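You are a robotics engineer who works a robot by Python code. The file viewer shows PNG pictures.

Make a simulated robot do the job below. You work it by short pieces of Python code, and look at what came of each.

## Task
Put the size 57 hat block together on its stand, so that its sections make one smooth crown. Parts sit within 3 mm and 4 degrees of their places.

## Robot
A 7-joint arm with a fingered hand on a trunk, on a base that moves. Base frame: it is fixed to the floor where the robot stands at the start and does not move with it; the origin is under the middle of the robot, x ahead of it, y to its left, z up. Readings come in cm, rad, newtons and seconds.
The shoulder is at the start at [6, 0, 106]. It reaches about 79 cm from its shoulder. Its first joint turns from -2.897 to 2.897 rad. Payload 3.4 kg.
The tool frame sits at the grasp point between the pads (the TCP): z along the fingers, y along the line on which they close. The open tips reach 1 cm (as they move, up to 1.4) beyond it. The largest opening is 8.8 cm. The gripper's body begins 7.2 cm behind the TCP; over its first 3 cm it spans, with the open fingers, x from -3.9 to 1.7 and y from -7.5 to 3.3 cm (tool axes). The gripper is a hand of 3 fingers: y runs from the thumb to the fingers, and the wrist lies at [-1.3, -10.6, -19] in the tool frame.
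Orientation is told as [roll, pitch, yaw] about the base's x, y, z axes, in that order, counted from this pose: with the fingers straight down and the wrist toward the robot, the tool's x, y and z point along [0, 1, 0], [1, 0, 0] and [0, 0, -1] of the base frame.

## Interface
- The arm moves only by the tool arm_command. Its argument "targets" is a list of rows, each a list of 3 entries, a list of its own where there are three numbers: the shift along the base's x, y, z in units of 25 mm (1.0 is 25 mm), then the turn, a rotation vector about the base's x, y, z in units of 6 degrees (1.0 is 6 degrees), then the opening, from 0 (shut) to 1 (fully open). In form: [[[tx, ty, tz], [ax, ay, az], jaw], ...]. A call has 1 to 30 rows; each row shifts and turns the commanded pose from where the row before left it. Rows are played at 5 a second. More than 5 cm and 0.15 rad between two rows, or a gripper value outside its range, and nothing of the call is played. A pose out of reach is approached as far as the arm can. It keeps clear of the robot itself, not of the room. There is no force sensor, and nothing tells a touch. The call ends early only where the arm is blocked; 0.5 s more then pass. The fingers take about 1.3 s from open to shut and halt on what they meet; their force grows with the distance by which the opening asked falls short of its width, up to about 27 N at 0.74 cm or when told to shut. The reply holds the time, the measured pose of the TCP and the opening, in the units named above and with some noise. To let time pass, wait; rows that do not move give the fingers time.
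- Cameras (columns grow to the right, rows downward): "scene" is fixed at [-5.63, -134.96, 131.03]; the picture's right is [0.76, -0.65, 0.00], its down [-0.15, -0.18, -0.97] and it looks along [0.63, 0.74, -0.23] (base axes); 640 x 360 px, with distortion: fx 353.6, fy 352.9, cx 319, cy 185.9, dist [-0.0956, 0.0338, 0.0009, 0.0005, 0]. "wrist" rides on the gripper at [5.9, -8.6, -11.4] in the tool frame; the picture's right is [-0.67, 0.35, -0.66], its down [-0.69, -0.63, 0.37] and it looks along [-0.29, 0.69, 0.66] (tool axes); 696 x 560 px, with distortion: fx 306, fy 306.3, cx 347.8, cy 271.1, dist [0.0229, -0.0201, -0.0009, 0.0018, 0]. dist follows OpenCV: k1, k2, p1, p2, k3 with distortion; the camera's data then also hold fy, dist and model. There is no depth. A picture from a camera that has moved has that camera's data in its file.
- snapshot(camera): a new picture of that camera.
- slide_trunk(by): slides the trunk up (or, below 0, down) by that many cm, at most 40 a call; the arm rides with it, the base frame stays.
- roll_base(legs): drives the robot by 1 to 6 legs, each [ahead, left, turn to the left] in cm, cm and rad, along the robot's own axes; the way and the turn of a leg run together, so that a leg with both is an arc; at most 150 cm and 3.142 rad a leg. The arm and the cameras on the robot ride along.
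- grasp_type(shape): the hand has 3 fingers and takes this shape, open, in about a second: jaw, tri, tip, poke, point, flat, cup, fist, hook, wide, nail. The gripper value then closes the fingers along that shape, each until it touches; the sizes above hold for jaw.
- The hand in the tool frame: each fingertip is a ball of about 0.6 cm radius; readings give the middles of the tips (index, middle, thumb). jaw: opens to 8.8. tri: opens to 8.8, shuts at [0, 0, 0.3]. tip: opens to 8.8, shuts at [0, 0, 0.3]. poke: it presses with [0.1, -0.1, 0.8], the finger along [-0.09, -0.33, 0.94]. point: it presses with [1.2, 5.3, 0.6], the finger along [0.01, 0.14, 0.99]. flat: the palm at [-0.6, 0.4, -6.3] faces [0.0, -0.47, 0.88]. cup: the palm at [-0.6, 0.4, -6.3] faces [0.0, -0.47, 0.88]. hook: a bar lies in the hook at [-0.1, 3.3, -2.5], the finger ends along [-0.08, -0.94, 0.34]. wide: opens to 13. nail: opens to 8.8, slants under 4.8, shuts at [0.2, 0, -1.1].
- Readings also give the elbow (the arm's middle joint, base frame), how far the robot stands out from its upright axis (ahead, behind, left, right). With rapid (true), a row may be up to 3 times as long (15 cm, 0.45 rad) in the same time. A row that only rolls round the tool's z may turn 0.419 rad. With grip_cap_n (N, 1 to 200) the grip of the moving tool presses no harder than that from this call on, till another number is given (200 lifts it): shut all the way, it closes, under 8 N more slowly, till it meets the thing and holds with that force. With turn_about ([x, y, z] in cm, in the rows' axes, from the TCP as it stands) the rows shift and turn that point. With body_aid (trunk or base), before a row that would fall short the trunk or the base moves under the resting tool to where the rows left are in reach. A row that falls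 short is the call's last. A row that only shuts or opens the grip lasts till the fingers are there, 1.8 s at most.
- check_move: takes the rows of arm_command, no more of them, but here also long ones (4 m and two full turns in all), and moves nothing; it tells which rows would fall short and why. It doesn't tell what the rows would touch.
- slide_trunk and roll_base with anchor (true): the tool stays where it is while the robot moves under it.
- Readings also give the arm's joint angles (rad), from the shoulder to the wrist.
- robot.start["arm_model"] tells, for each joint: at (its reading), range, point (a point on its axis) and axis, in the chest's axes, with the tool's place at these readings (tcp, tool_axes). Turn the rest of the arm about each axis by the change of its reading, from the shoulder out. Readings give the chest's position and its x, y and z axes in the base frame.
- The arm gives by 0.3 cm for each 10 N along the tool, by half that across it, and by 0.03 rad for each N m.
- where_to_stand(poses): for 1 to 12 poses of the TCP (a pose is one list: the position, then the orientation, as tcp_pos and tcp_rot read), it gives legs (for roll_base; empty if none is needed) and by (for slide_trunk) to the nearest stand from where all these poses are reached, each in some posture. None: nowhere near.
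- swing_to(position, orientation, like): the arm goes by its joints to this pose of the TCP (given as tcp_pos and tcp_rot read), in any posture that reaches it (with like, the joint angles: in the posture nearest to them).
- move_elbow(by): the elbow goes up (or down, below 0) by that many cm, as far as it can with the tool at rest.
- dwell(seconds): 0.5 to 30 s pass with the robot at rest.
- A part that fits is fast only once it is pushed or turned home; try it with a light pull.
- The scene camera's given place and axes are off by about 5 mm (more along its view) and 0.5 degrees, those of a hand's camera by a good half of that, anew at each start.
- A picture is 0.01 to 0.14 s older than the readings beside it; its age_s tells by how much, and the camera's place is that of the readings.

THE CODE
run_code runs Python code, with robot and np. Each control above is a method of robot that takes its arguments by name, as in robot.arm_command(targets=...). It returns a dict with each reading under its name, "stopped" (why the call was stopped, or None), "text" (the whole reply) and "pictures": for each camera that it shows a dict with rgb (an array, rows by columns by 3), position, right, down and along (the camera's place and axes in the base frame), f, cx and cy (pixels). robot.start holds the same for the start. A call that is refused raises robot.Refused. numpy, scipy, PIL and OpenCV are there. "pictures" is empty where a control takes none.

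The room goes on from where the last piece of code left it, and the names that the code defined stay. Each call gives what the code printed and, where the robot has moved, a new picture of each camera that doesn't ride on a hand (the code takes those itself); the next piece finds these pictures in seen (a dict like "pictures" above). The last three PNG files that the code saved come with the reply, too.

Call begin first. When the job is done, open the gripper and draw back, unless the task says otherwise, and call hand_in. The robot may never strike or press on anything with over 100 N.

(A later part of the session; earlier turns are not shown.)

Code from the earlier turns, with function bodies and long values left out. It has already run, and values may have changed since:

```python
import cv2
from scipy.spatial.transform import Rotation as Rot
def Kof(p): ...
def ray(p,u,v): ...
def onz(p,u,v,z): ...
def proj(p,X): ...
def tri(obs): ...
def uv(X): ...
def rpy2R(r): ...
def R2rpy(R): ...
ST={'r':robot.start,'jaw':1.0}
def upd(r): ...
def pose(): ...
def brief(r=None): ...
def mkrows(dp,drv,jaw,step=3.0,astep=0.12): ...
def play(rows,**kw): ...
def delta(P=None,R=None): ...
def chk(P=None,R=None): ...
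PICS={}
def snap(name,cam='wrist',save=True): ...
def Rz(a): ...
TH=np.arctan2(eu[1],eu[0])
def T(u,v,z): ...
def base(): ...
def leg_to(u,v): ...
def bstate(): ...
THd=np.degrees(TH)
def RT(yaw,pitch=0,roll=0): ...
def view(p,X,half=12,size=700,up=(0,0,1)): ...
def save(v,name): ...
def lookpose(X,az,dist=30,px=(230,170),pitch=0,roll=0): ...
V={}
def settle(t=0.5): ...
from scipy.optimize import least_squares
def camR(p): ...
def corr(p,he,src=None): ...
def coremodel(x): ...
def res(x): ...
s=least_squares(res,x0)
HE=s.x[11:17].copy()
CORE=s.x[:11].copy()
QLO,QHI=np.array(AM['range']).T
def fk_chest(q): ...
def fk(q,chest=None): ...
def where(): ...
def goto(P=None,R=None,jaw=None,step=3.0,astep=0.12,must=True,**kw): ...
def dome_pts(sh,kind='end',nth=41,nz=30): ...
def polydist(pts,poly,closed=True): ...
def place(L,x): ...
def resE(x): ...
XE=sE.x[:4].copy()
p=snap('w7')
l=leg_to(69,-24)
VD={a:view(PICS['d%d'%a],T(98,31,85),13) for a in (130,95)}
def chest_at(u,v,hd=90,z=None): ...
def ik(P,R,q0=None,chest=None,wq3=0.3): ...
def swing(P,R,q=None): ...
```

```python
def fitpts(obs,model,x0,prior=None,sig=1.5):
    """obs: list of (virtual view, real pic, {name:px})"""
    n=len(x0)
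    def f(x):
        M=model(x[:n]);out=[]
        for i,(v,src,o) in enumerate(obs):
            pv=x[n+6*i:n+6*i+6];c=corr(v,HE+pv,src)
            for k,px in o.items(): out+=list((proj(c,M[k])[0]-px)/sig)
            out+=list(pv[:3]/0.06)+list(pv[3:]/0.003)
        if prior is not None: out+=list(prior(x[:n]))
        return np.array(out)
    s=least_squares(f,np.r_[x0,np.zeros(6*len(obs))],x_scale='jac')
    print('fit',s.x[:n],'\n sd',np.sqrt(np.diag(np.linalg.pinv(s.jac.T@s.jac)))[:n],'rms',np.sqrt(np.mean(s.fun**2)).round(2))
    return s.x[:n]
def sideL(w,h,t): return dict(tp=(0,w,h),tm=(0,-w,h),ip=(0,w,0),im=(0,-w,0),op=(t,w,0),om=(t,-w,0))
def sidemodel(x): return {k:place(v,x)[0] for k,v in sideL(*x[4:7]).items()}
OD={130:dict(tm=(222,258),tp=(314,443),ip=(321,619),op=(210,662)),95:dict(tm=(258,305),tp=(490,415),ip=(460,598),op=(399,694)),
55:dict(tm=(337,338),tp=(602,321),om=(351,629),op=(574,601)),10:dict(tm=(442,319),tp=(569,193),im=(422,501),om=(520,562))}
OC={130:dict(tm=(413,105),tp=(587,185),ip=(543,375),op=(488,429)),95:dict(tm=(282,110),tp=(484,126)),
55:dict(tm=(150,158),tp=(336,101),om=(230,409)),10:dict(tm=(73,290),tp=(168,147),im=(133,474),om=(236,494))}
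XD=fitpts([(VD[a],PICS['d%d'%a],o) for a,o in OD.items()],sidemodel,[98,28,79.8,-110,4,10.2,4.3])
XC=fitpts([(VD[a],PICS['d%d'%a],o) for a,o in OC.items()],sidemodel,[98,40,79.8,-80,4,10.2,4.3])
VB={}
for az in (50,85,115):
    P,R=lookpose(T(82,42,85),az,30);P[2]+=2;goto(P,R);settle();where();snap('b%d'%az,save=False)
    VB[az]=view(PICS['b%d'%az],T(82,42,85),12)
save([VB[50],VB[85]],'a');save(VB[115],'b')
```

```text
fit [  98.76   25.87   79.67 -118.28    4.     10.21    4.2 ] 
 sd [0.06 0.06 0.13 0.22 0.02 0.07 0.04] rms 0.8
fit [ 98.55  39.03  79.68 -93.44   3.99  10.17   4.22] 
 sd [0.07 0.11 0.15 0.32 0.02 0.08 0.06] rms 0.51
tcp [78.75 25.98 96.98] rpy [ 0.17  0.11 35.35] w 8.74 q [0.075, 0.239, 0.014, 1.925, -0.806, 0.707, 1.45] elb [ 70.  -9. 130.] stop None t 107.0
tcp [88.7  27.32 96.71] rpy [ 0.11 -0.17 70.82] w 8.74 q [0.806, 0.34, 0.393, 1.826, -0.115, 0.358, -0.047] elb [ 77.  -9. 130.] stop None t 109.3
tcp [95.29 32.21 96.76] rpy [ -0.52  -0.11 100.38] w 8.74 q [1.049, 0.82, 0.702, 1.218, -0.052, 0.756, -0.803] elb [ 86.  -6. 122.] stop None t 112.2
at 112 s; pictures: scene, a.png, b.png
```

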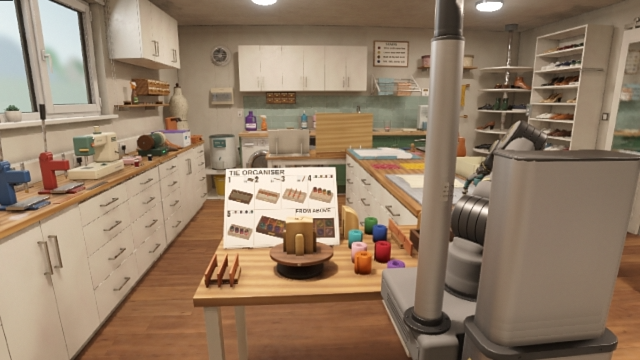

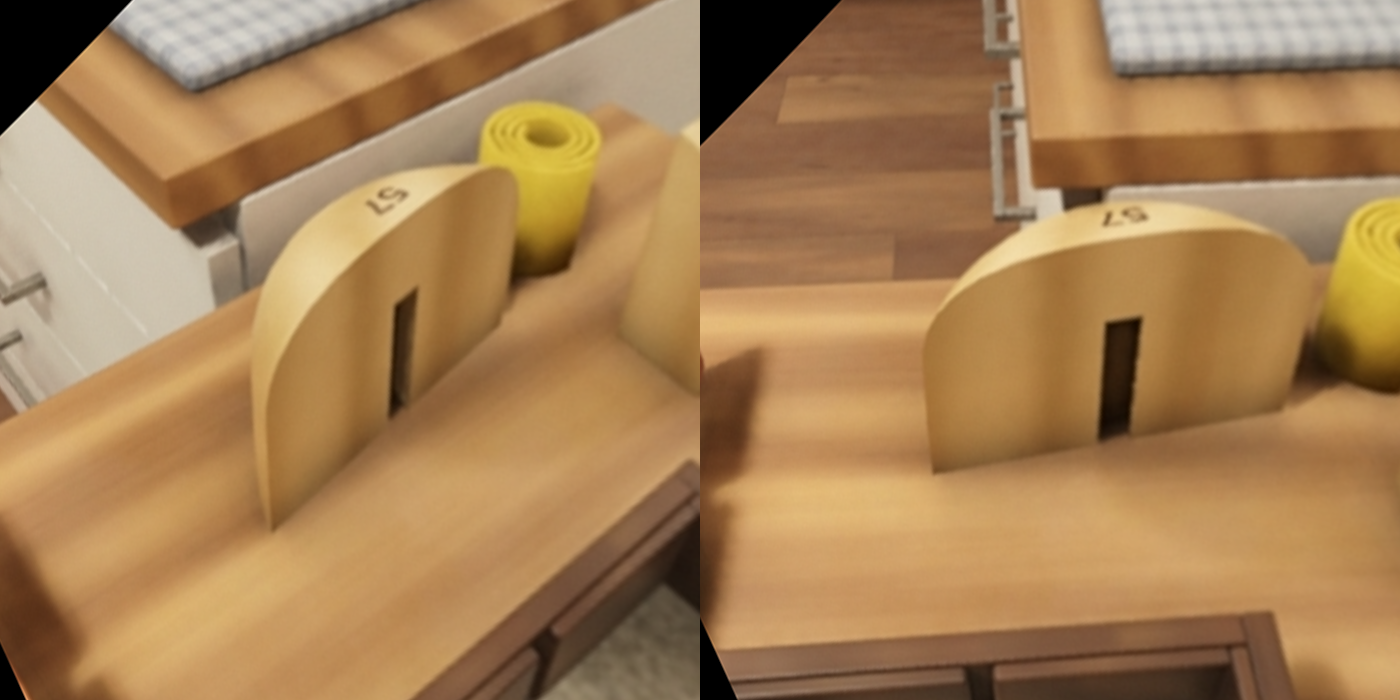

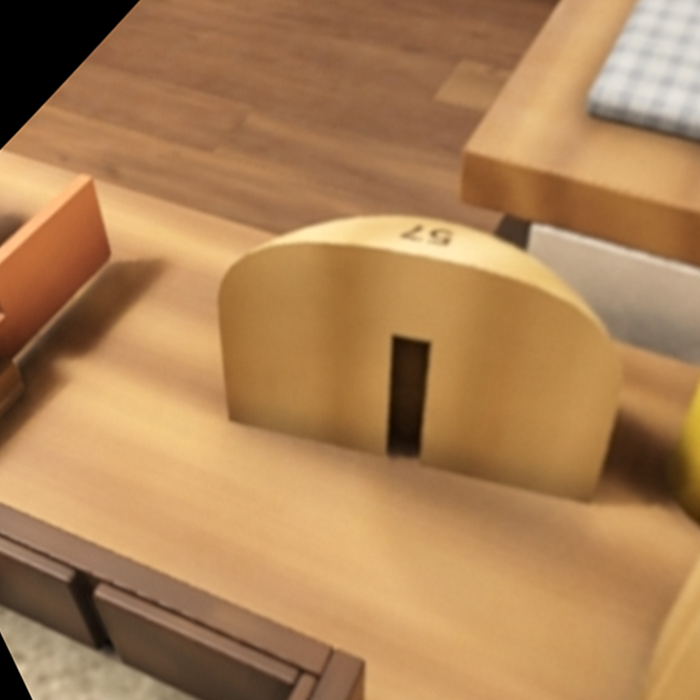

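```python
def endL(w,gw,gh): return dict(cp=(0,w,0),cm=(0,-w,0),gp=(0,gw,0),gm=(0,-gw,0),tp=(0,gw,gh),tm=(0,-gw,gh))
def endmodel(x): return {k:place(v,x)[0] for k,v in endL(*x[4:7]).items()}
OBB={50:dict(cp=(273,532),cm=(500,323),gp=(388,421),gm=(407,405),tp=(396,303),tm=(418,286)),
85:dict(cp=(233,473),cm=(582,408),gp=(398,442),gm=(431,435),tp=(406,323),tm=(442,317)),
115:dict(cp=(230,419),cm=(590,501),gp=(386,456),gm=(420,461),tp=(392,335),tm=(431,342))}
XB=fitpts([(VB[a],PICS['b%d'%a],o) for a,o in OBB.items()],endmodel,[82,41,79.8,95,7.1,0.7,6.8])
def onplane(p,px,P0,n):
    o,d=ray(p,*px);return o+d*((P0-o)@n)/(d@n)
Rc=Rz(THd+CORE[3]);Oc=T(*CORE[:3])
def vc(i,a): return corr(V[a],HE+s.x[17+6*i:23+6*i],PICS['r%d'%a])
for nm,i,a,ax,off,pxs in [('near',3,90,1,-2.78,[(359,441),(411,441)]),('near',3,90,1,-3.9,[(348,472),(422,472),(339,490),(431,492)]),
   ('near',2,60,1,-2.78,[(461,412),(495,402)]),('near',2,60,1,-3.9,[(469,445),(526,424)]),
   ('right',5,175,0,4.01,[(231,452),(308,452)]),('right',5,175,0,5.13,[(221,476),(320,476),(215,497),(330,497)]),
   ('left',0,0,0,-4.01,[(411,383),(440,384)]),('left',0,0,0,-5.13,[(394,412),(453,415),(387,432),(459,436)])]:
    print(nm,off,[Rc.T@(onplane(vc(i,a),px,Oc+Rc[:,ax]*off,Rc[:,ax])-Oc) for px in pxs])
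save([view(PICS['r90'],Oc+Rc@[0,-3.5,5.5],3.5),view(PICS['r45'],Oc+Rc@[-2,-2,5.5],5)],'a')
save([view(PICS['r150'],Oc+Rc@[4.5,0,5.5],3.5),view(PICS['r125'],Oc+Rc@[2,-2,5.5],5)],'b')
```

```text
fit [84.24 41.74 79.85 98.81  6.95  0.62  6.6 ] 
 sd [0.07 0.15 0.21 0.25 0.05 0.02 0.06] rms 0.67
near -2.78 [array([-0.75, -2.78,  6.51]), array([ 0.63, -2.78,  6.59])]
near -3.9 [array([-0.98, -3.9 ,  6.6 ]), array([ 0.91, -3.9 ,  6.72]), array([-1.22, -3.9 ,  5.82]), array([ 1.19, -3.9 ,  5.89])]
near -2.78 [array([-0.53, -2.78,  6.73]), array([ 0.59, -2.78,  6.57])]
near -3.9 [array([-0.98, -3.9 ,  6.79]), array([ 0.84, -3.9 ,  6.67])]
right 4.01 [array([ 4.01, -1.01,  6.49]), array([4.01, 1.01, 6.39])]
right 5.13 [array([ 5.13, -1.17,  6.92]), array([5.13, 1.32, 6.79]), array([ 5.13, -1.41,  6.05]), array([5.13, 1.56, 5.89])]
left -4.01 [array([-4.01,  0.44,  6.58]), array([-4.01, -0.37,  6.6 ])]
left -5.13 [array([-5.13,  0.88,  6.6 ]), array([-5.13, -0.73,  6.61]), array([-5.13,  1.05,  5.72]), array([-5.13, -0.96,  5.72])]
at 112 s; pictures: a.png, b.png
```

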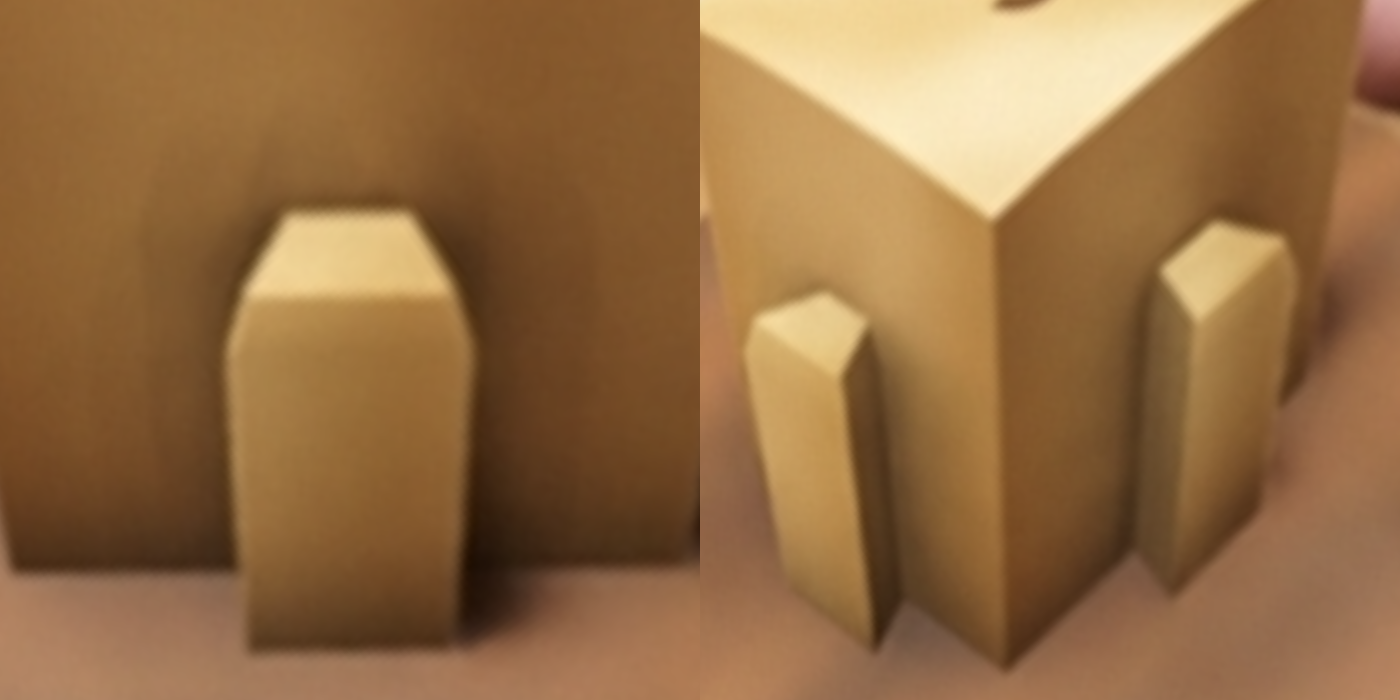

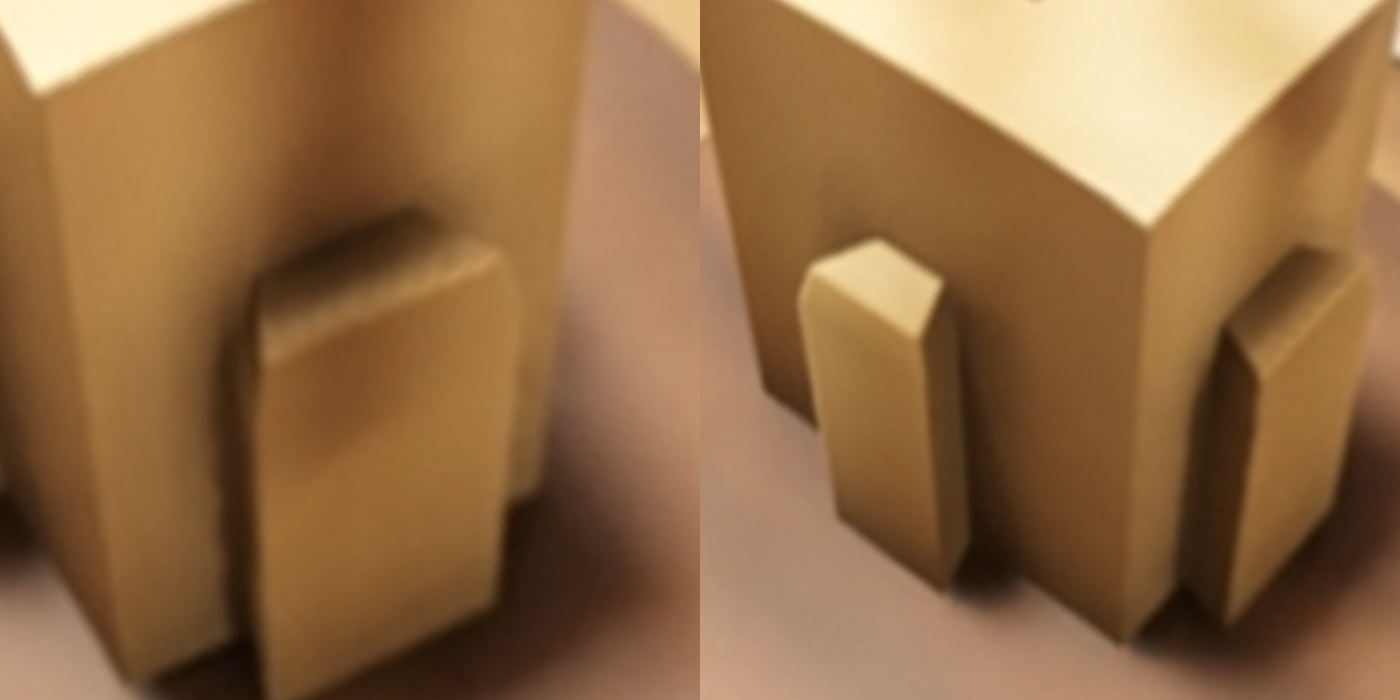

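```python
goto(T(85,22,112),RT(90));where()
print(ik(T(50,10,115),RT(140)),ik(T(30,-30,120),RT(180)))
goto(T(50,10,115),RT(140));where()
print(chk(T(30,-30,120),RT(180)))
goto(T(30,-30,120),RT(180));where()
def setjaw(j,n=1,**kw):
    ST['jaw']=j;r=upd(robot.arm_command(targets=[[[0,0,0],[0,0,0],float(j)]]*n,**kw));print('w',r['gripper_width'],r['fingertips']);return r
setjaw(0.62,2)
a1=view(snap('h1','scene',False),pose()[0]+[0,0,5],13);b1=snap('hw1',save=False)
upd(robot.grasp_type(shape='wide'));print(ST['r']['gripper_width'],ST['r']['fingertips'])
setjaw(0.8,2);setjaw(0.62,2)
a2=view(snap('h2','scene',False),pose()[0]+[0,0,5],13);b2=snap('hw2',save=False)
save([a1,a2],'a');save([b1,b2],'b')
```

```text
tcp [ 84.75  22.1  111.8 ] rpy [ 0.46  0.17 90.41] w 8.74 q [1.391, -0.007, 0.857, 1.726, 0.419, 0.897, -0.712] elb [ 70. -15. 132.] stop None t 114.4
(array([-0.41, -0.39,  0.  ,  1.99,  0.33,  0.97, -0.57]), 0.0, 0.0) (array([ 0.52, -1.41,  0.59,  1.62,  1.74,  2.  , -0.49]), 0.0, 0.0)
tcp [ 50.28   9.53 115.32] rpy [  0.     0.   139.69] w 8.74 q [0.386, -0.51, 0.539, 1.995, 0.731, 1.143, -0.867] elb [ 63. -27. 130.] stop None t 118.3
would fall short: row 3 (row 3: the arm would meet the robot's body; short by 1.1 cm and 0.017 rad; another posture of the arm reaches the last pose; with body_aid the robot looks for a place from which the rows are in reach)
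fingertips at the last pose, as now bent (base frame): [[25.8, -87.3, 119.7], [26.5, -86.2, 119.6], [34.1, -92.7, 119.8]]
tcp [ 30.35 -28.93 119.94] rpy [ -0.29  -0.17 179.05] w 8.74 q [-2.004, -0.176, -0.086, 1.639, -0.264, 1.075, 0.41] elb [ 70. -18. 132.] stop None t 124.9
w 5.51 [[0.41, 3.29, 0.26], [-0.93, 3.28, 0.31], [0.04, -3.37, 0.29]]
12.85 [[0.44, 6.92, -1.2], [-0.93, 6.97, -1.01], [-0.06, -7.06, -1.03]]
w 10.3 [[0.53, 5.7, -0.17], [-0.91, 5.67, -0.12], [0.02, -5.77, -0.31]]
w 8.06 [[0.49, 4.34, 0.37], [-0.95, 4.57, 0.26], [0.0, -4.49, 0.23]]
at 131 s; pictures: scene, a.png, b.png
```

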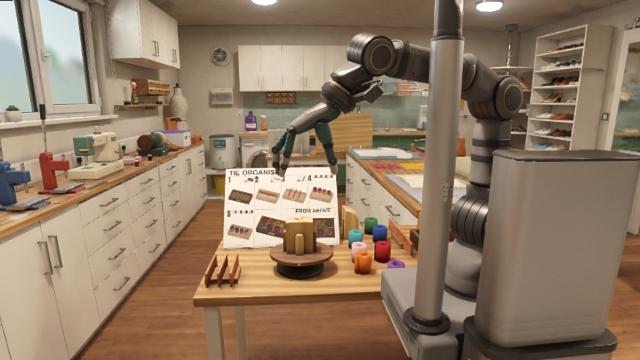

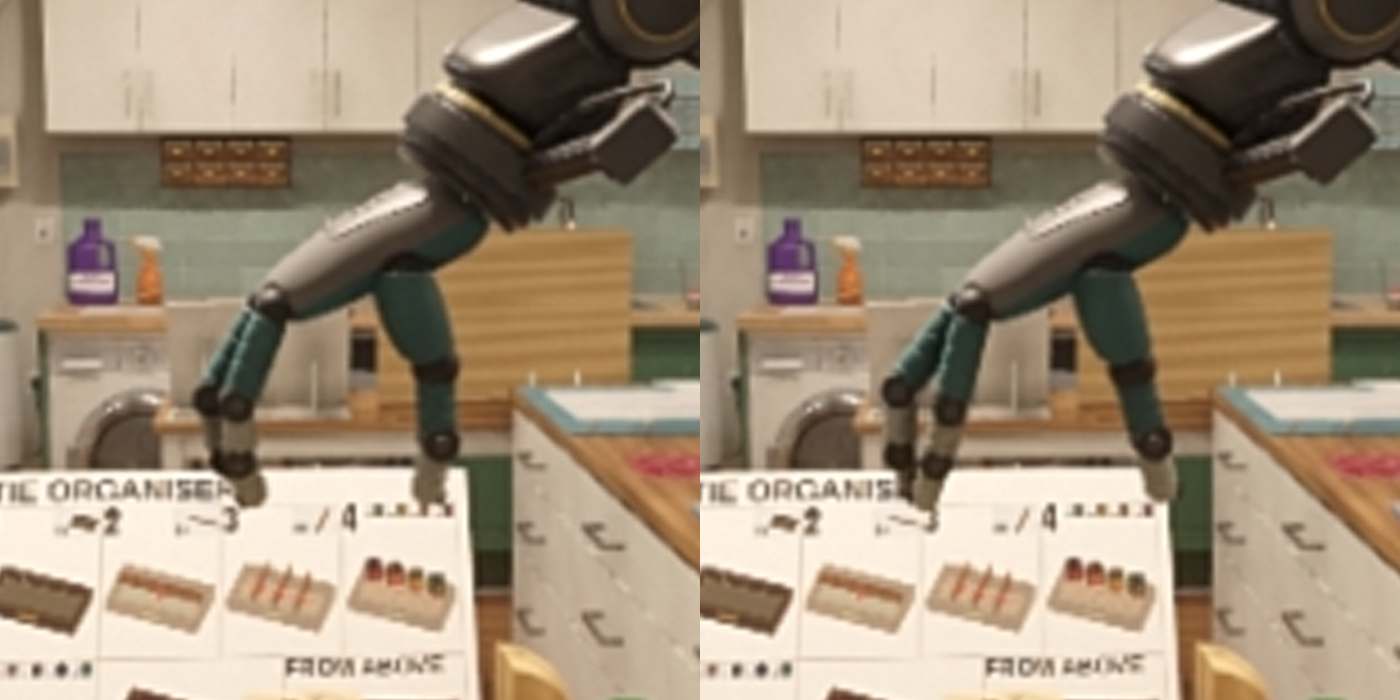

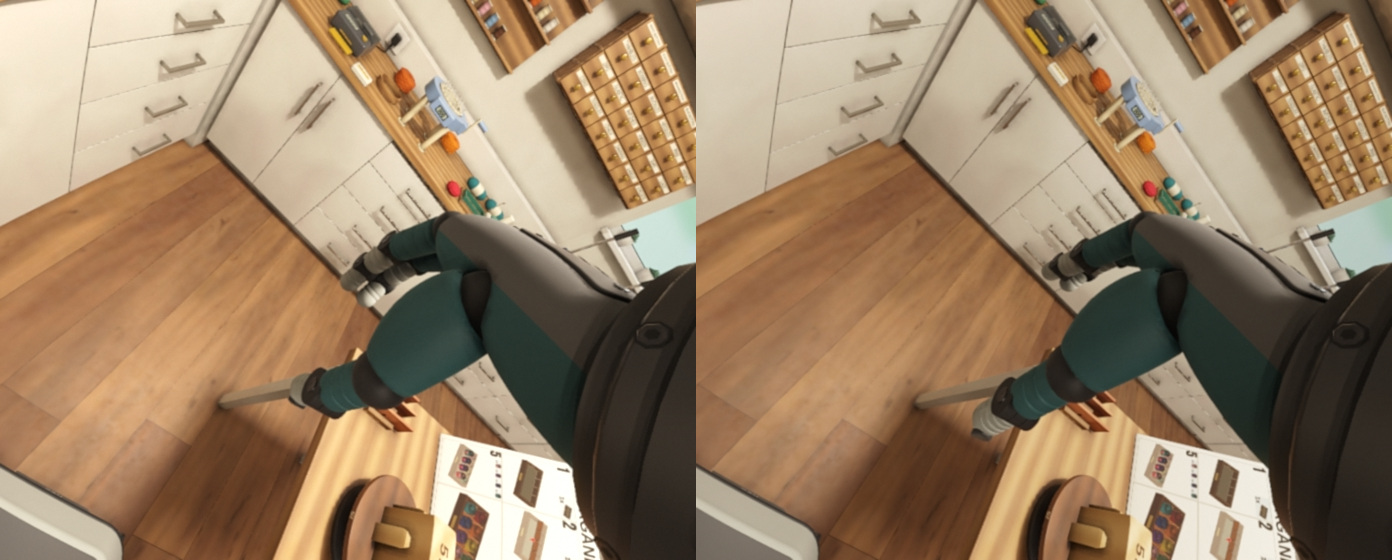

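```python
setjaw(0.82)
goto(T(50,10,115),RT(140));where()
goto(T(85,15,112),RT(50));where()
ZP=79.7
def graspside(X,flip=False,x=2.15,h=8.4):
    return place((x,0,h),[X[0],X[1],ZP,X[3]])[0],RT(X[3]+(270 if flip else 90))
P,R=graspside(XD);print(uv(P),ik(P,R),ik(P+[0,0,12],R))
print(chk(P+[0,0,12],R))
goto(P+[0,0,12],R);settle();where()
def overlay(v,src,pts,edges=(),he=None):
    c=corr(v,HE if he is None else he,src);img=np.ascontiguousarray(v['rgb'].copy())
    for k,X in pts.items():
        q=proj(c,X)[0]
        if np.all(np.abs(q)<5000):
            cv2.circle(img,(int(q[0]*8),int(q[1]*8)),28,(255,0,0),1,cv2.LINE_AA,3)
    for a,b in edges:
        qa,qb=proj(c,pts[a])[0],proj(c,pts[b])[0]
        cv2.line(img,tuple(int(t*8) for t in qa),tuple(int(t*8) for t in qb),(0,0,255),1,cv2.LINE_AA,3)
    return img
p=snap('g1');v=view(p,T(98,24,86),9);save(overlay(v,p,sidemodel(XD)),'a')
```

```text
w 10.1 [[0.54, 5.76, -0.22], [-0.89, 5.81, -0.23], [-0.01, -5.87, -0.3]]
tcp [ 49.85   9.87 114.83] rpy [  0.17  -0.06 140.32] w 10.1 q [-1.693, -0.709, -0.789, 1.991, -0.553, 1.037, 0.12] elb [ 84. -14. 128.] stop None t 140.3
tcp [ 85.19  15.15 112.13] rpy [-0.23  0.34 49.9 ] w 10.1 q [-0.86, -0.604, -0.883, 2.004, -0.944, 1.119, 0.899] elb [ 80. -25. 129.] stop None t 143.7
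[97.75 23.98 88.1 ] (array([ 0.36,  0.85, -0.04,  1.28, -0.67,  1.18,  1.99]), 0.0, 0.0) (array([ 0.37,  0.68, -0.03,  1.16, -0.63,  1.41,  1.81]), 0.0, 0.0)
every row is in reach
fingertips at the last pose, as now bent (base frame): [[119.4, -90.8, 100.1], [118.2, -91.5, 100.2], [113.9, -80.5, 100.2]]
tcp [97.81 24.01 99.78] rpy [  0.17  -0.4  -28.48] w 10.1 q [-0.171, 0.92, -1.044, 1.171, 0.115, 1.302, 1.443] elb [ 68.   4. 120.] stop None t 147.1
at 147 s; pictures: scene, g1.png, a.png
```

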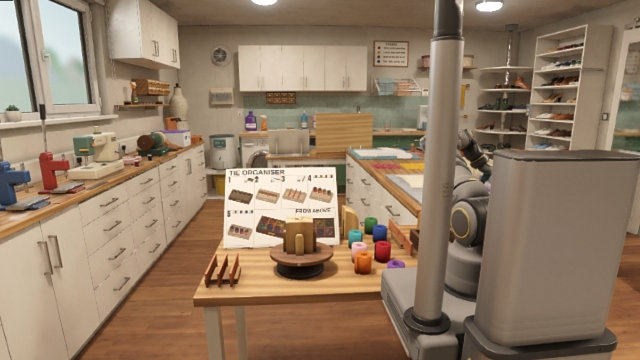

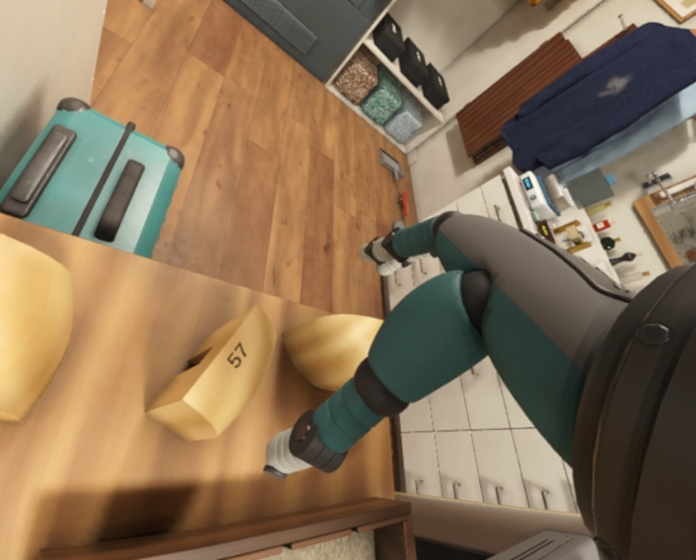

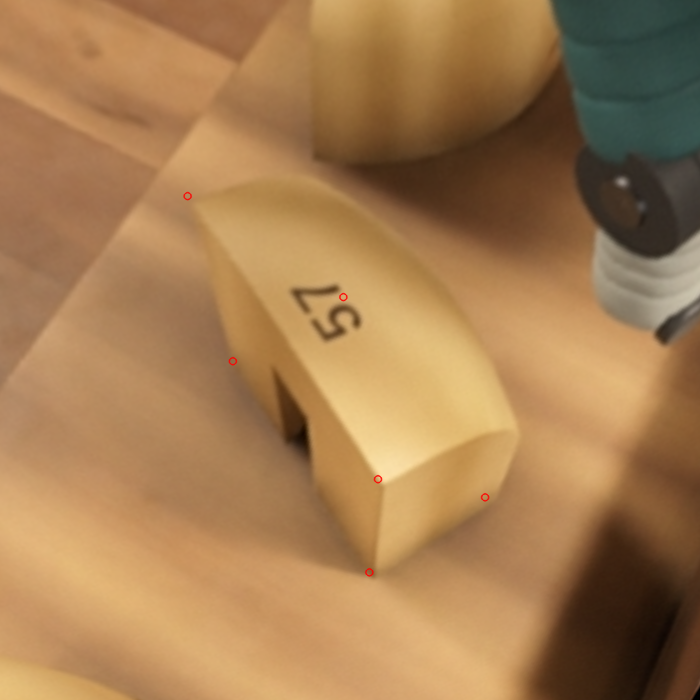

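```python
P,R=graspside(XD,x=2.25)
goto(P+[0,0,4],R,step=2);goto(P,R,step=1);settle();where()
p=snap('g2');v=view(p,T(98,24,86),9);save(overlay(v,p,sidemodel(XD)),'a')
```

```text
tcp [97.73 23.89 88.44] rpy [ -0.     0.06 -28.08] w 10.1 q [-0.161, 1.077, -0.948, 1.29, 0.175, 1.073, 1.534] elb [ 68.   6. 116.] stop None t 150.2
at 150 s; pictures: scene, g2.png, a.png
```

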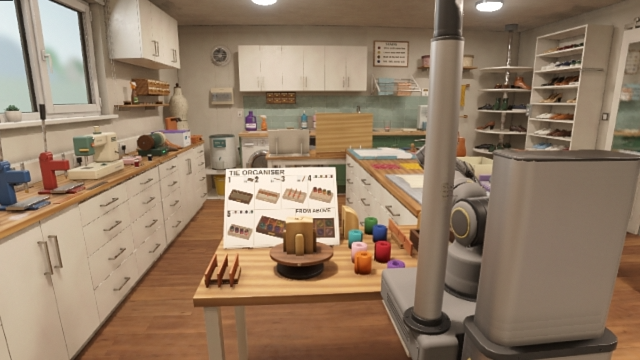

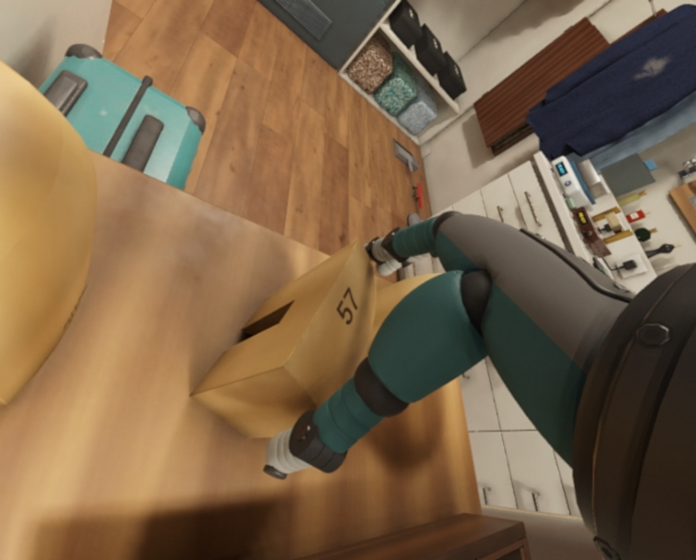

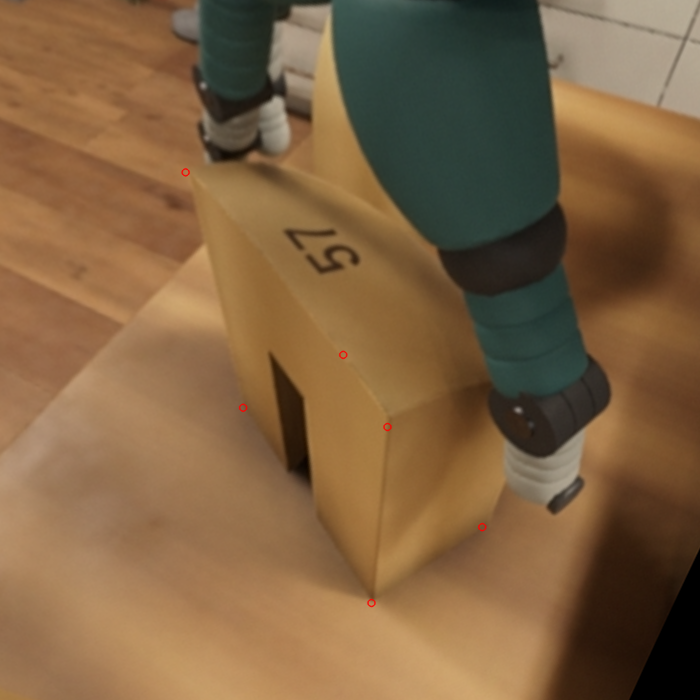

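```python
def rel(d,rv=(0,0,0),step=1.0,astep=0.1,**kw):
    """shift in table axes (cm), rotation vector in table axes (deg)"""
    A=Rz(THd);return play(mkrows(A@np.array(d,float),A@np.radians(rv),ST['jaw'],step,astep),**kw)
rel((0,0,-0.45))
setjaw(0.68,1);setjaw(0.0,2,grip_cap_n=6);setjaw(0.0,2,grip_cap_n=22);where()
p=snap('g3',save=False);v3=view(p,T(98,24,86),9)
rel((0,0,2),step=0.7);settle();where();print(ST['r']['fingertips'])
p=snap('g4',save=False);v4=view(p,T(98,24,88),9);save([v3,v4],'a')
```

```text
w 7.66 [[0.54, 4.63, 0.35], [-0.86, 4.57, 0.26], [0.03, -4.77, 0.15]]
w 9.08 [[0.54, 4.63, 0.35], [-0.91, 5.01, 0.25], [0.1, -4.99, 0.0]]
w 7.45 [[0.31, 4.7, 0.28], [-0.91, 4.22, 0.34], [0.05, -4.72, 0.12]]
tcp [97.6  24.04 88.11] rpy [  0.11   0.11 -28.08] w 7.45 q [-0.162, 1.082, -0.944, 1.292, 0.176, 1.068, 1.539] elb [ 67.   6. 116.] stop None t 153.2
tcp [97.72 23.86 90.06] rpy [ -0.     0.06 -28.08] w 7.62 q [-0.173, 1.045, -0.962, 1.293, 0.162, 1.1, 1.524] elb [ 68.   5. 118.] stop None t 154.8
[[0.53, 4.73, 0.33], [-0.91, 4.22, 0.34], [0.0, -4.69, 0.23]]
at 155 s; pictures: scene, a.png
```

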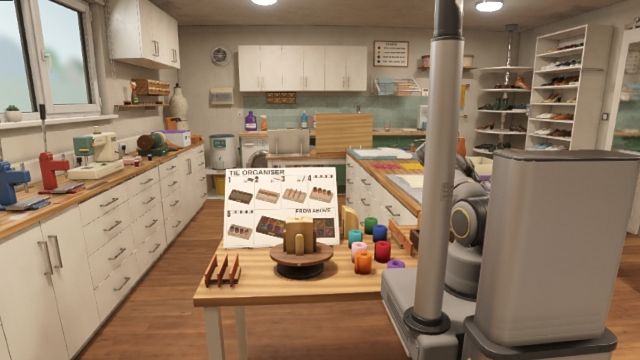

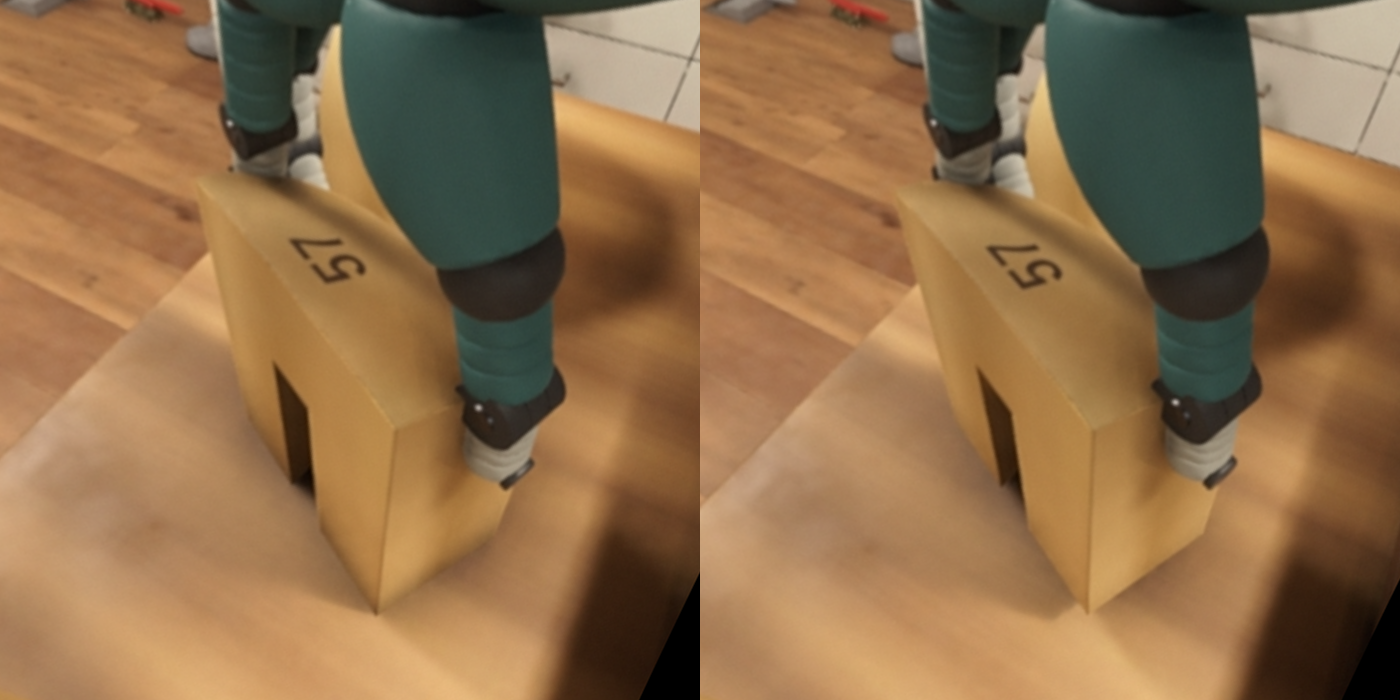

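```python
def camintool():
    r=robot.snapshot(camera='wrist');upd(r);p=r['pictures']['wrist'];P,R=pose()
    return R.T@(p['position']-P),R.T@camR(p),p
cs=[camintool() for i in range(4)]
for c in cs: print(c[0],c[1].T.round(4).tolist())
CT=np.mean([c[0] for c in cs],0);U,_,Vt=np.linalg.svd(np.mean([c[1] for c in cs],0));CR=U@Vt
def toolpic(p):
    q=dict(p);q['position']=CT;q['right'],q['down'],q['along']=CR.T;return q
def hview(p,X=(0.5,0,3),half=7.5,size=900): return view(toolpic(p),X,half,size,up=(0,0,-1))
rel((0,0,14),step=1.5);settle();where();print(ST['r']['fingertips'])
p=snap('g5',save=False);hv=hview(p);save([hview(PICS['g4']),hv],'a')
```

```text
[  5.79  -8.6  -11.25] [[-0.67, 0.3485, -0.6554], [-0.6853, -0.6298, 0.3657], [-0.2854, 0.6941, 0.6607]]
[  5.79  -8.6  -11.25] [[-0.67, 0.3485, -0.6554], [-0.6853, -0.6298, 0.3657], [-0.2854, 0.6941, 0.6607]]
[  5.79  -8.6  -11.25] [[-0.67, 0.3485, -0.6554], [-0.6853, -0.6298, 0.3657], [-0.2854, 0.6941, 0.6607]]
[  5.79  -8.6  -11.25] [[-0.67, 0.3485, -0.6554], [-0.6853, -0.6298, 0.3657], [-0.2854, 0.6941, 0.6607]]
tcp [ 97.9   23.9  103.87] rpy [ -0.     0.06 -28.08] w 0.02 q [-0.134, 0.869, -1.037, 1.079, 0.082, 1.4, 1.401] elb [ 69.   3. 121.] stop None t 157.8
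[[0.51, 0.28, 0.41], [-0.87, 0.57, 0.27], [-0.11, -0.43, 0.33]]
at 158 s; pictures: scene, a.png
```

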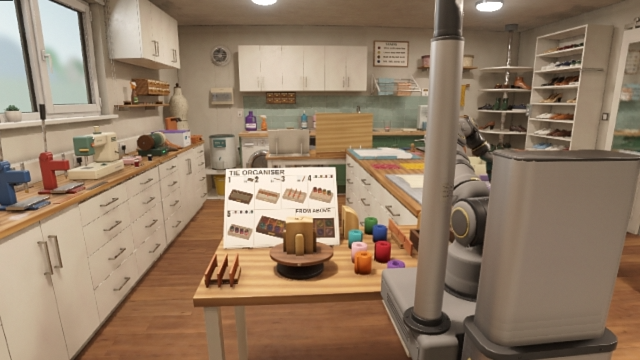

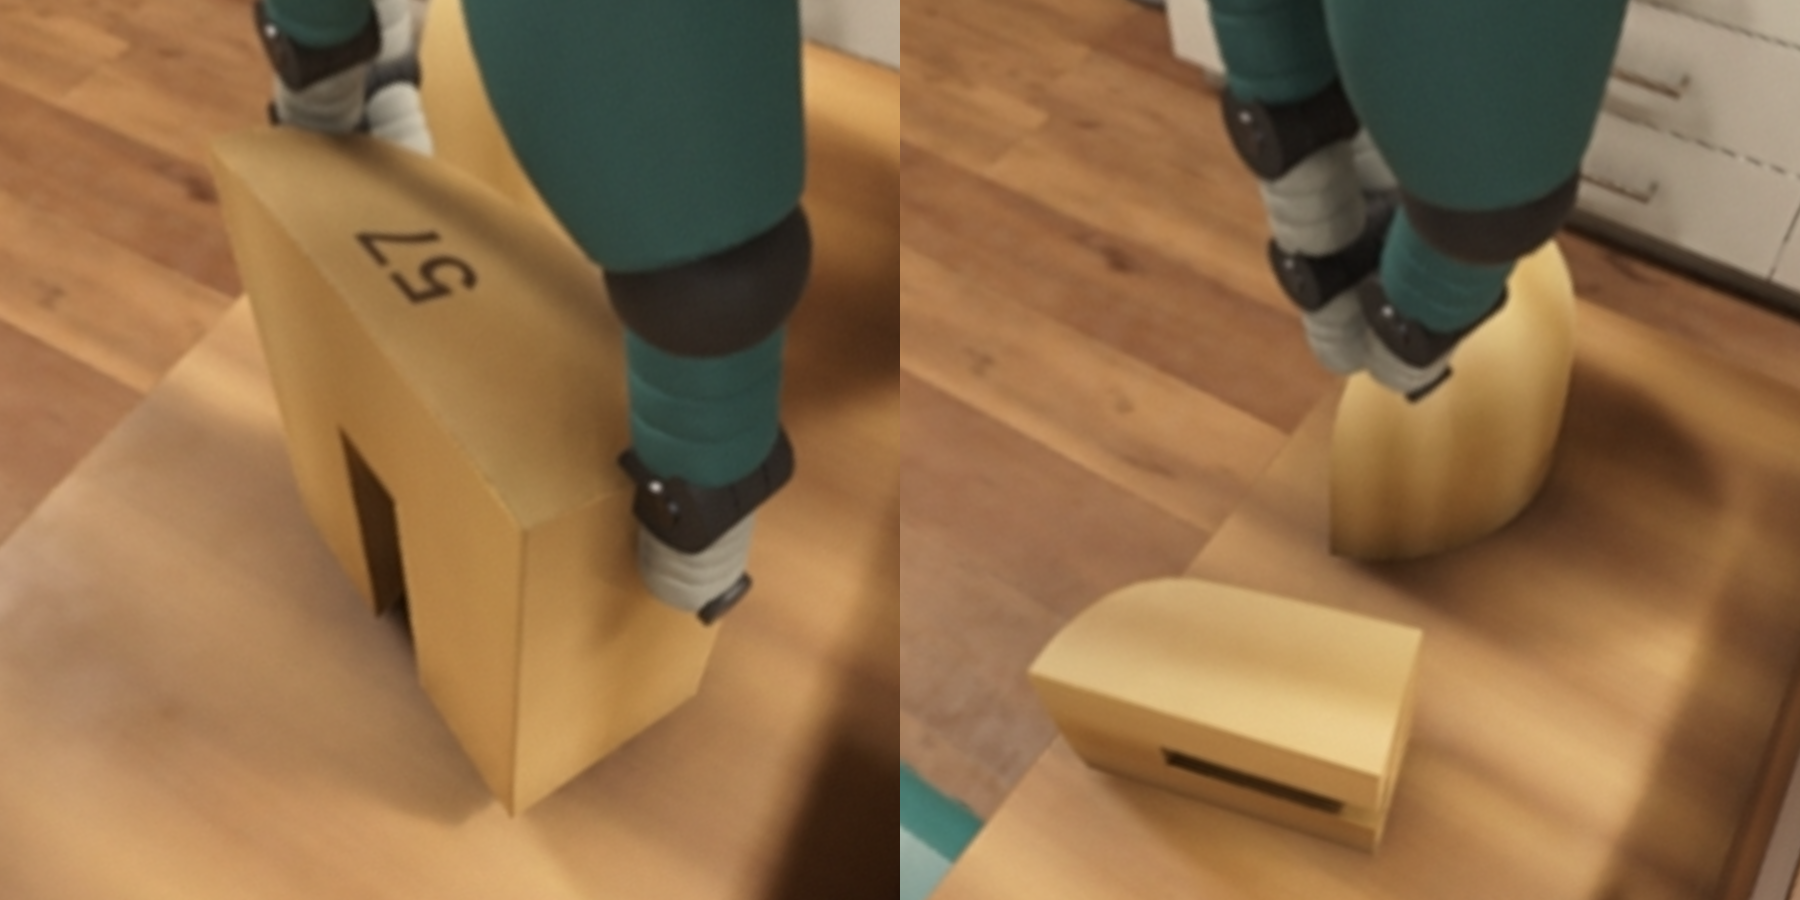

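```python
setjaw(0.85)
VF={}
DC=T(101,28,84)
for az in (0,45,100):
    P,R=lookpose(DC,az,31);P[2]+=3
    print(chk(P,R).split('fingertips')[0][:100])
    goto(P,R);settle();where();snap('f%d'%az,save=False);VF[az]=view(PICS['f%d'%az],DC,12)
save([VF[0],VF[45]],'a')
p=PICS['f100'];pts={**{'C'+k:x for k,x in sidemodel(XC).items()},**{'E'+k:x for k,x in endmodel([*XE,7.1,1.16,6.78]).items()}}
save([VF[100],overlay(view(p,T(100,25,84),24),p,pts)],'b')
```

```text
w 10.97 [[0.47, 5.96, -0.45], [-0.91, 6.0, -0.29], [-0.17, -6.1, -0.36]]
every row is in reach

tcp [85.8  20.1  97.57] rpy [  0.     0.23 -14.32] w 10.94 q [-0.756, 0.642, -1.182, 1.77, -0.061, 1.042, 1.527] elb [ 60.  -4. 126.] stop None t 161.1
every row is in reach

tcp [95.98 11.93 97.68] rpy [-0.   -0.11 30.54] w 10.94 q [-1.157, 0.063, -1.845, 2.215, -0.456, 0.365, 0.747] elb [ 70. -15. 132.] stop None t 163.6
every row is in reach

tcp [111.34  14.34  97.7 ] rpy [ 0.06 -0.06 85.71] w 10.94 q [-1.318, -1.119, -1.761, 1.319, -0.731, 0.956, -0.609] elb [ 92. -21. 117.] stop None t 166.4
at 166 s; pictures: scene, a.png, b.png
```

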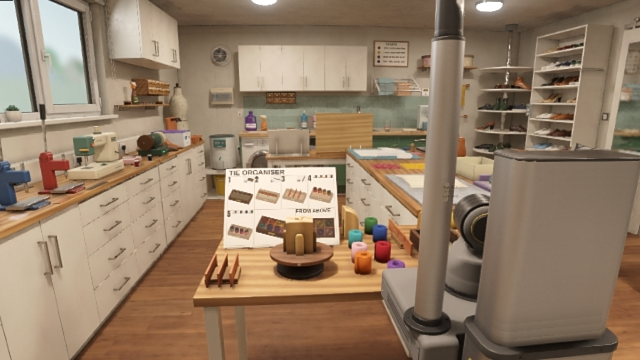

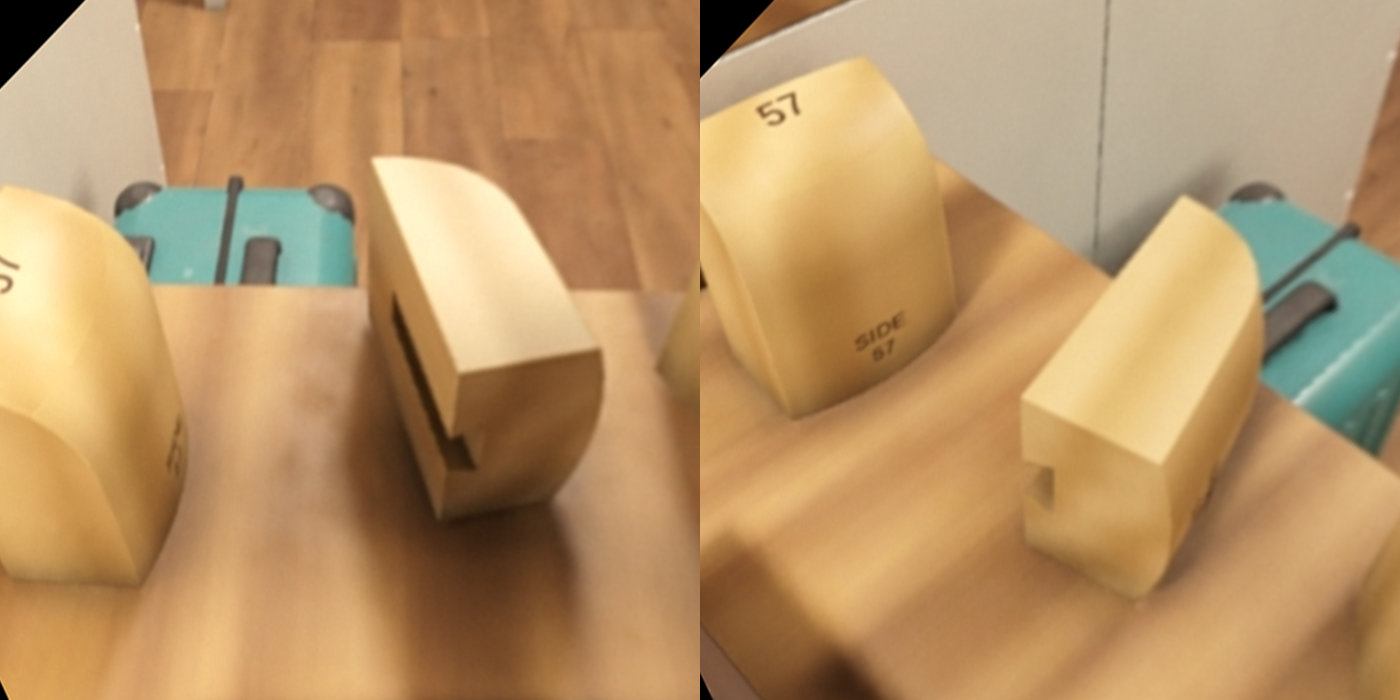

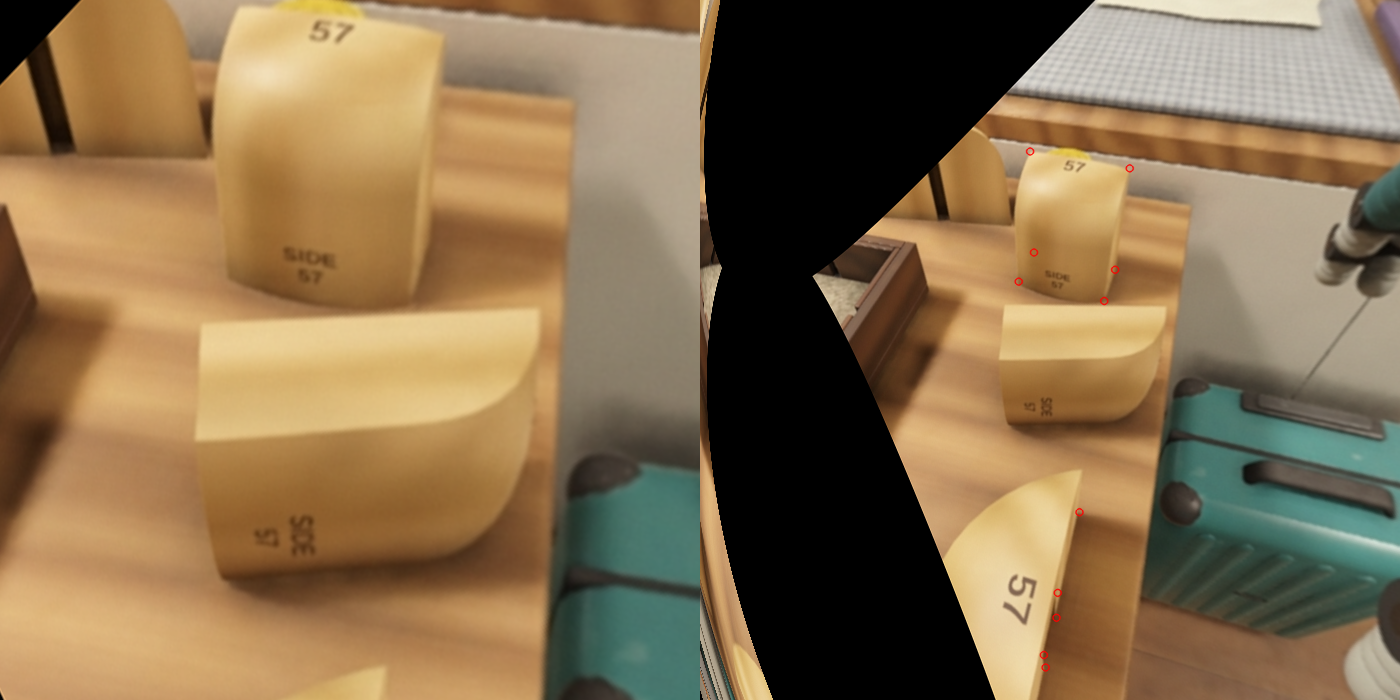

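```python
SL=sideL(4.0,10.2,4.2)
def lying(x): # origin u,v,z ; azimuth of the section's up axis
    zl=Rz(THd+x[3])@[1,0,0];yl=np.array([0,0,-1.]);return T(*x[:3]),np.c_[np.cross(yl,zl),yl,zl]
def lymodel(x):
    O,R=lying(x);return {k:O+R@v for k,v in SL.items()}
OF={0:dict(tm=(372,158),im=(458,373),om=(601,350),ip=(440,520),op=(553,500)),45:dict(tm=(484,195),im=(323,399),om=(461,464),ip=(325,541),op=(438,599)),
100:dict(tm=(540,309),im=(201,325),om=(196,441),op=(225,578))}
XF=fitpts([(VF[a],PICS['f%d'%a],o) for a,o in OF.items()],lymodel,[97,28,83.7,12])
O,Rl=lying(XF);print(Rz(-THd)@Rl)
c=corr(VF[0],HE,PICS['f0'])
print([Rl.T@(onplane(c,px,O,Rl[:,2])-O) for px in [(450,438),(447,472),(466,434),(477,469),(458,373),(440,520)]])
swing(T(85,12,114),RT(80))
goto(T(50,5,116),RT(140));where()
swing(T(30,-26,120),RT(180),[-1.8,-0.1,0,1.6,-0.2,1.0,0.3])
vs=[]
for sh,j in (('jaw',0.92),('jaw',0.57),('tri',0.92),('tri',0.57),('nail',0.92),('nail',0.57)):
    if ST['r']['shape']!=sh: upd(robot.grasp_type(shape=sh))
    setjaw(j,3);vs.append(view(snap('h','scene',False),pose()[0]+[0,0,4],8,600)['rgb'])
upd(robot.grasp_type(shape='jaw'));ST['jaw']=1
save(np.vstack([np.hstack(vs[0::2]),np.hstack(vs[1::2])]),'a')
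```

```text
fit [96.84 24.85 83.58 13.82] 
 sd [0.07 0.06 0.07 0.21] rms 0.96
[[ 0.24  0.    0.97]
 [-0.97  0.    0.24]
 [ 0.   -1.    0.  ]]
[array([-0.08, -0.87,  0.  ]), array([-0.03,  1.02, -0.  ]), array([ 0.44, -0.92,  0.  ]), array([1.01, 1.2 , 0.  ]), array([-0.09, -4.02, -0.  ]), array([-0.06,  3.97, -0.  ])]
tcp [ 84.99  11.89 113.98] rpy [ 0.06  0.11 80.27] w 10.94 q [0.569, -0.365, -0.08, 1.998, 0.316, 0.948, -0.593] elb [ 66. -24. 132.] stop None t 169.8
tcp [ 50.37   4.96 116.04] rpy [ -0.4   -0.11 139.8 ] w 10.94 q [0.07, -0.623, 0.337, 2.082, 0.602, 1.141, -0.721] elb [ 67. -30. 129.] stop None t 173.5
tcp [ 30.08 -25.98 120.  ] rpy [ -0.29   0.11 179.62] w 10.94 q [-1.719, -0.195, 0.065, 1.656, -0.141, 1.051, 0.251] elb [ 71. -18. 132.] stop None t 176.8
w 8.01 [[0.53, 4.73, 0.3], [-0.94, 4.58, 0.36], [0.05, -4.7, 0.27]]
w 4.89 [[0.53, 3.11, 0.27], [-0.91, 3.12, 0.26], [0.01, -3.14, 0.16]]
w 7.8 [[0.76, 4.6, 0.35], [-0.73, 4.61, 0.24], [0.01, -4.65, 0.16]]
w 4.83 [[0.73, 3.04, 0.29], [-0.84, 3.07, 0.33], [-0.01, -3.04, 0.21]]
w 8.05 [[0.06, 4.21, 0.38], [-0.78, -0.28, -3.9], [0.0, -4.79, 0.16]]
w 5.0 [[0.07, 2.86, -0.88], [-0.74, -0.25, -3.98], [0.01, -2.98, -0.99]]
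at 189 s; pictures: scene, a.png
```

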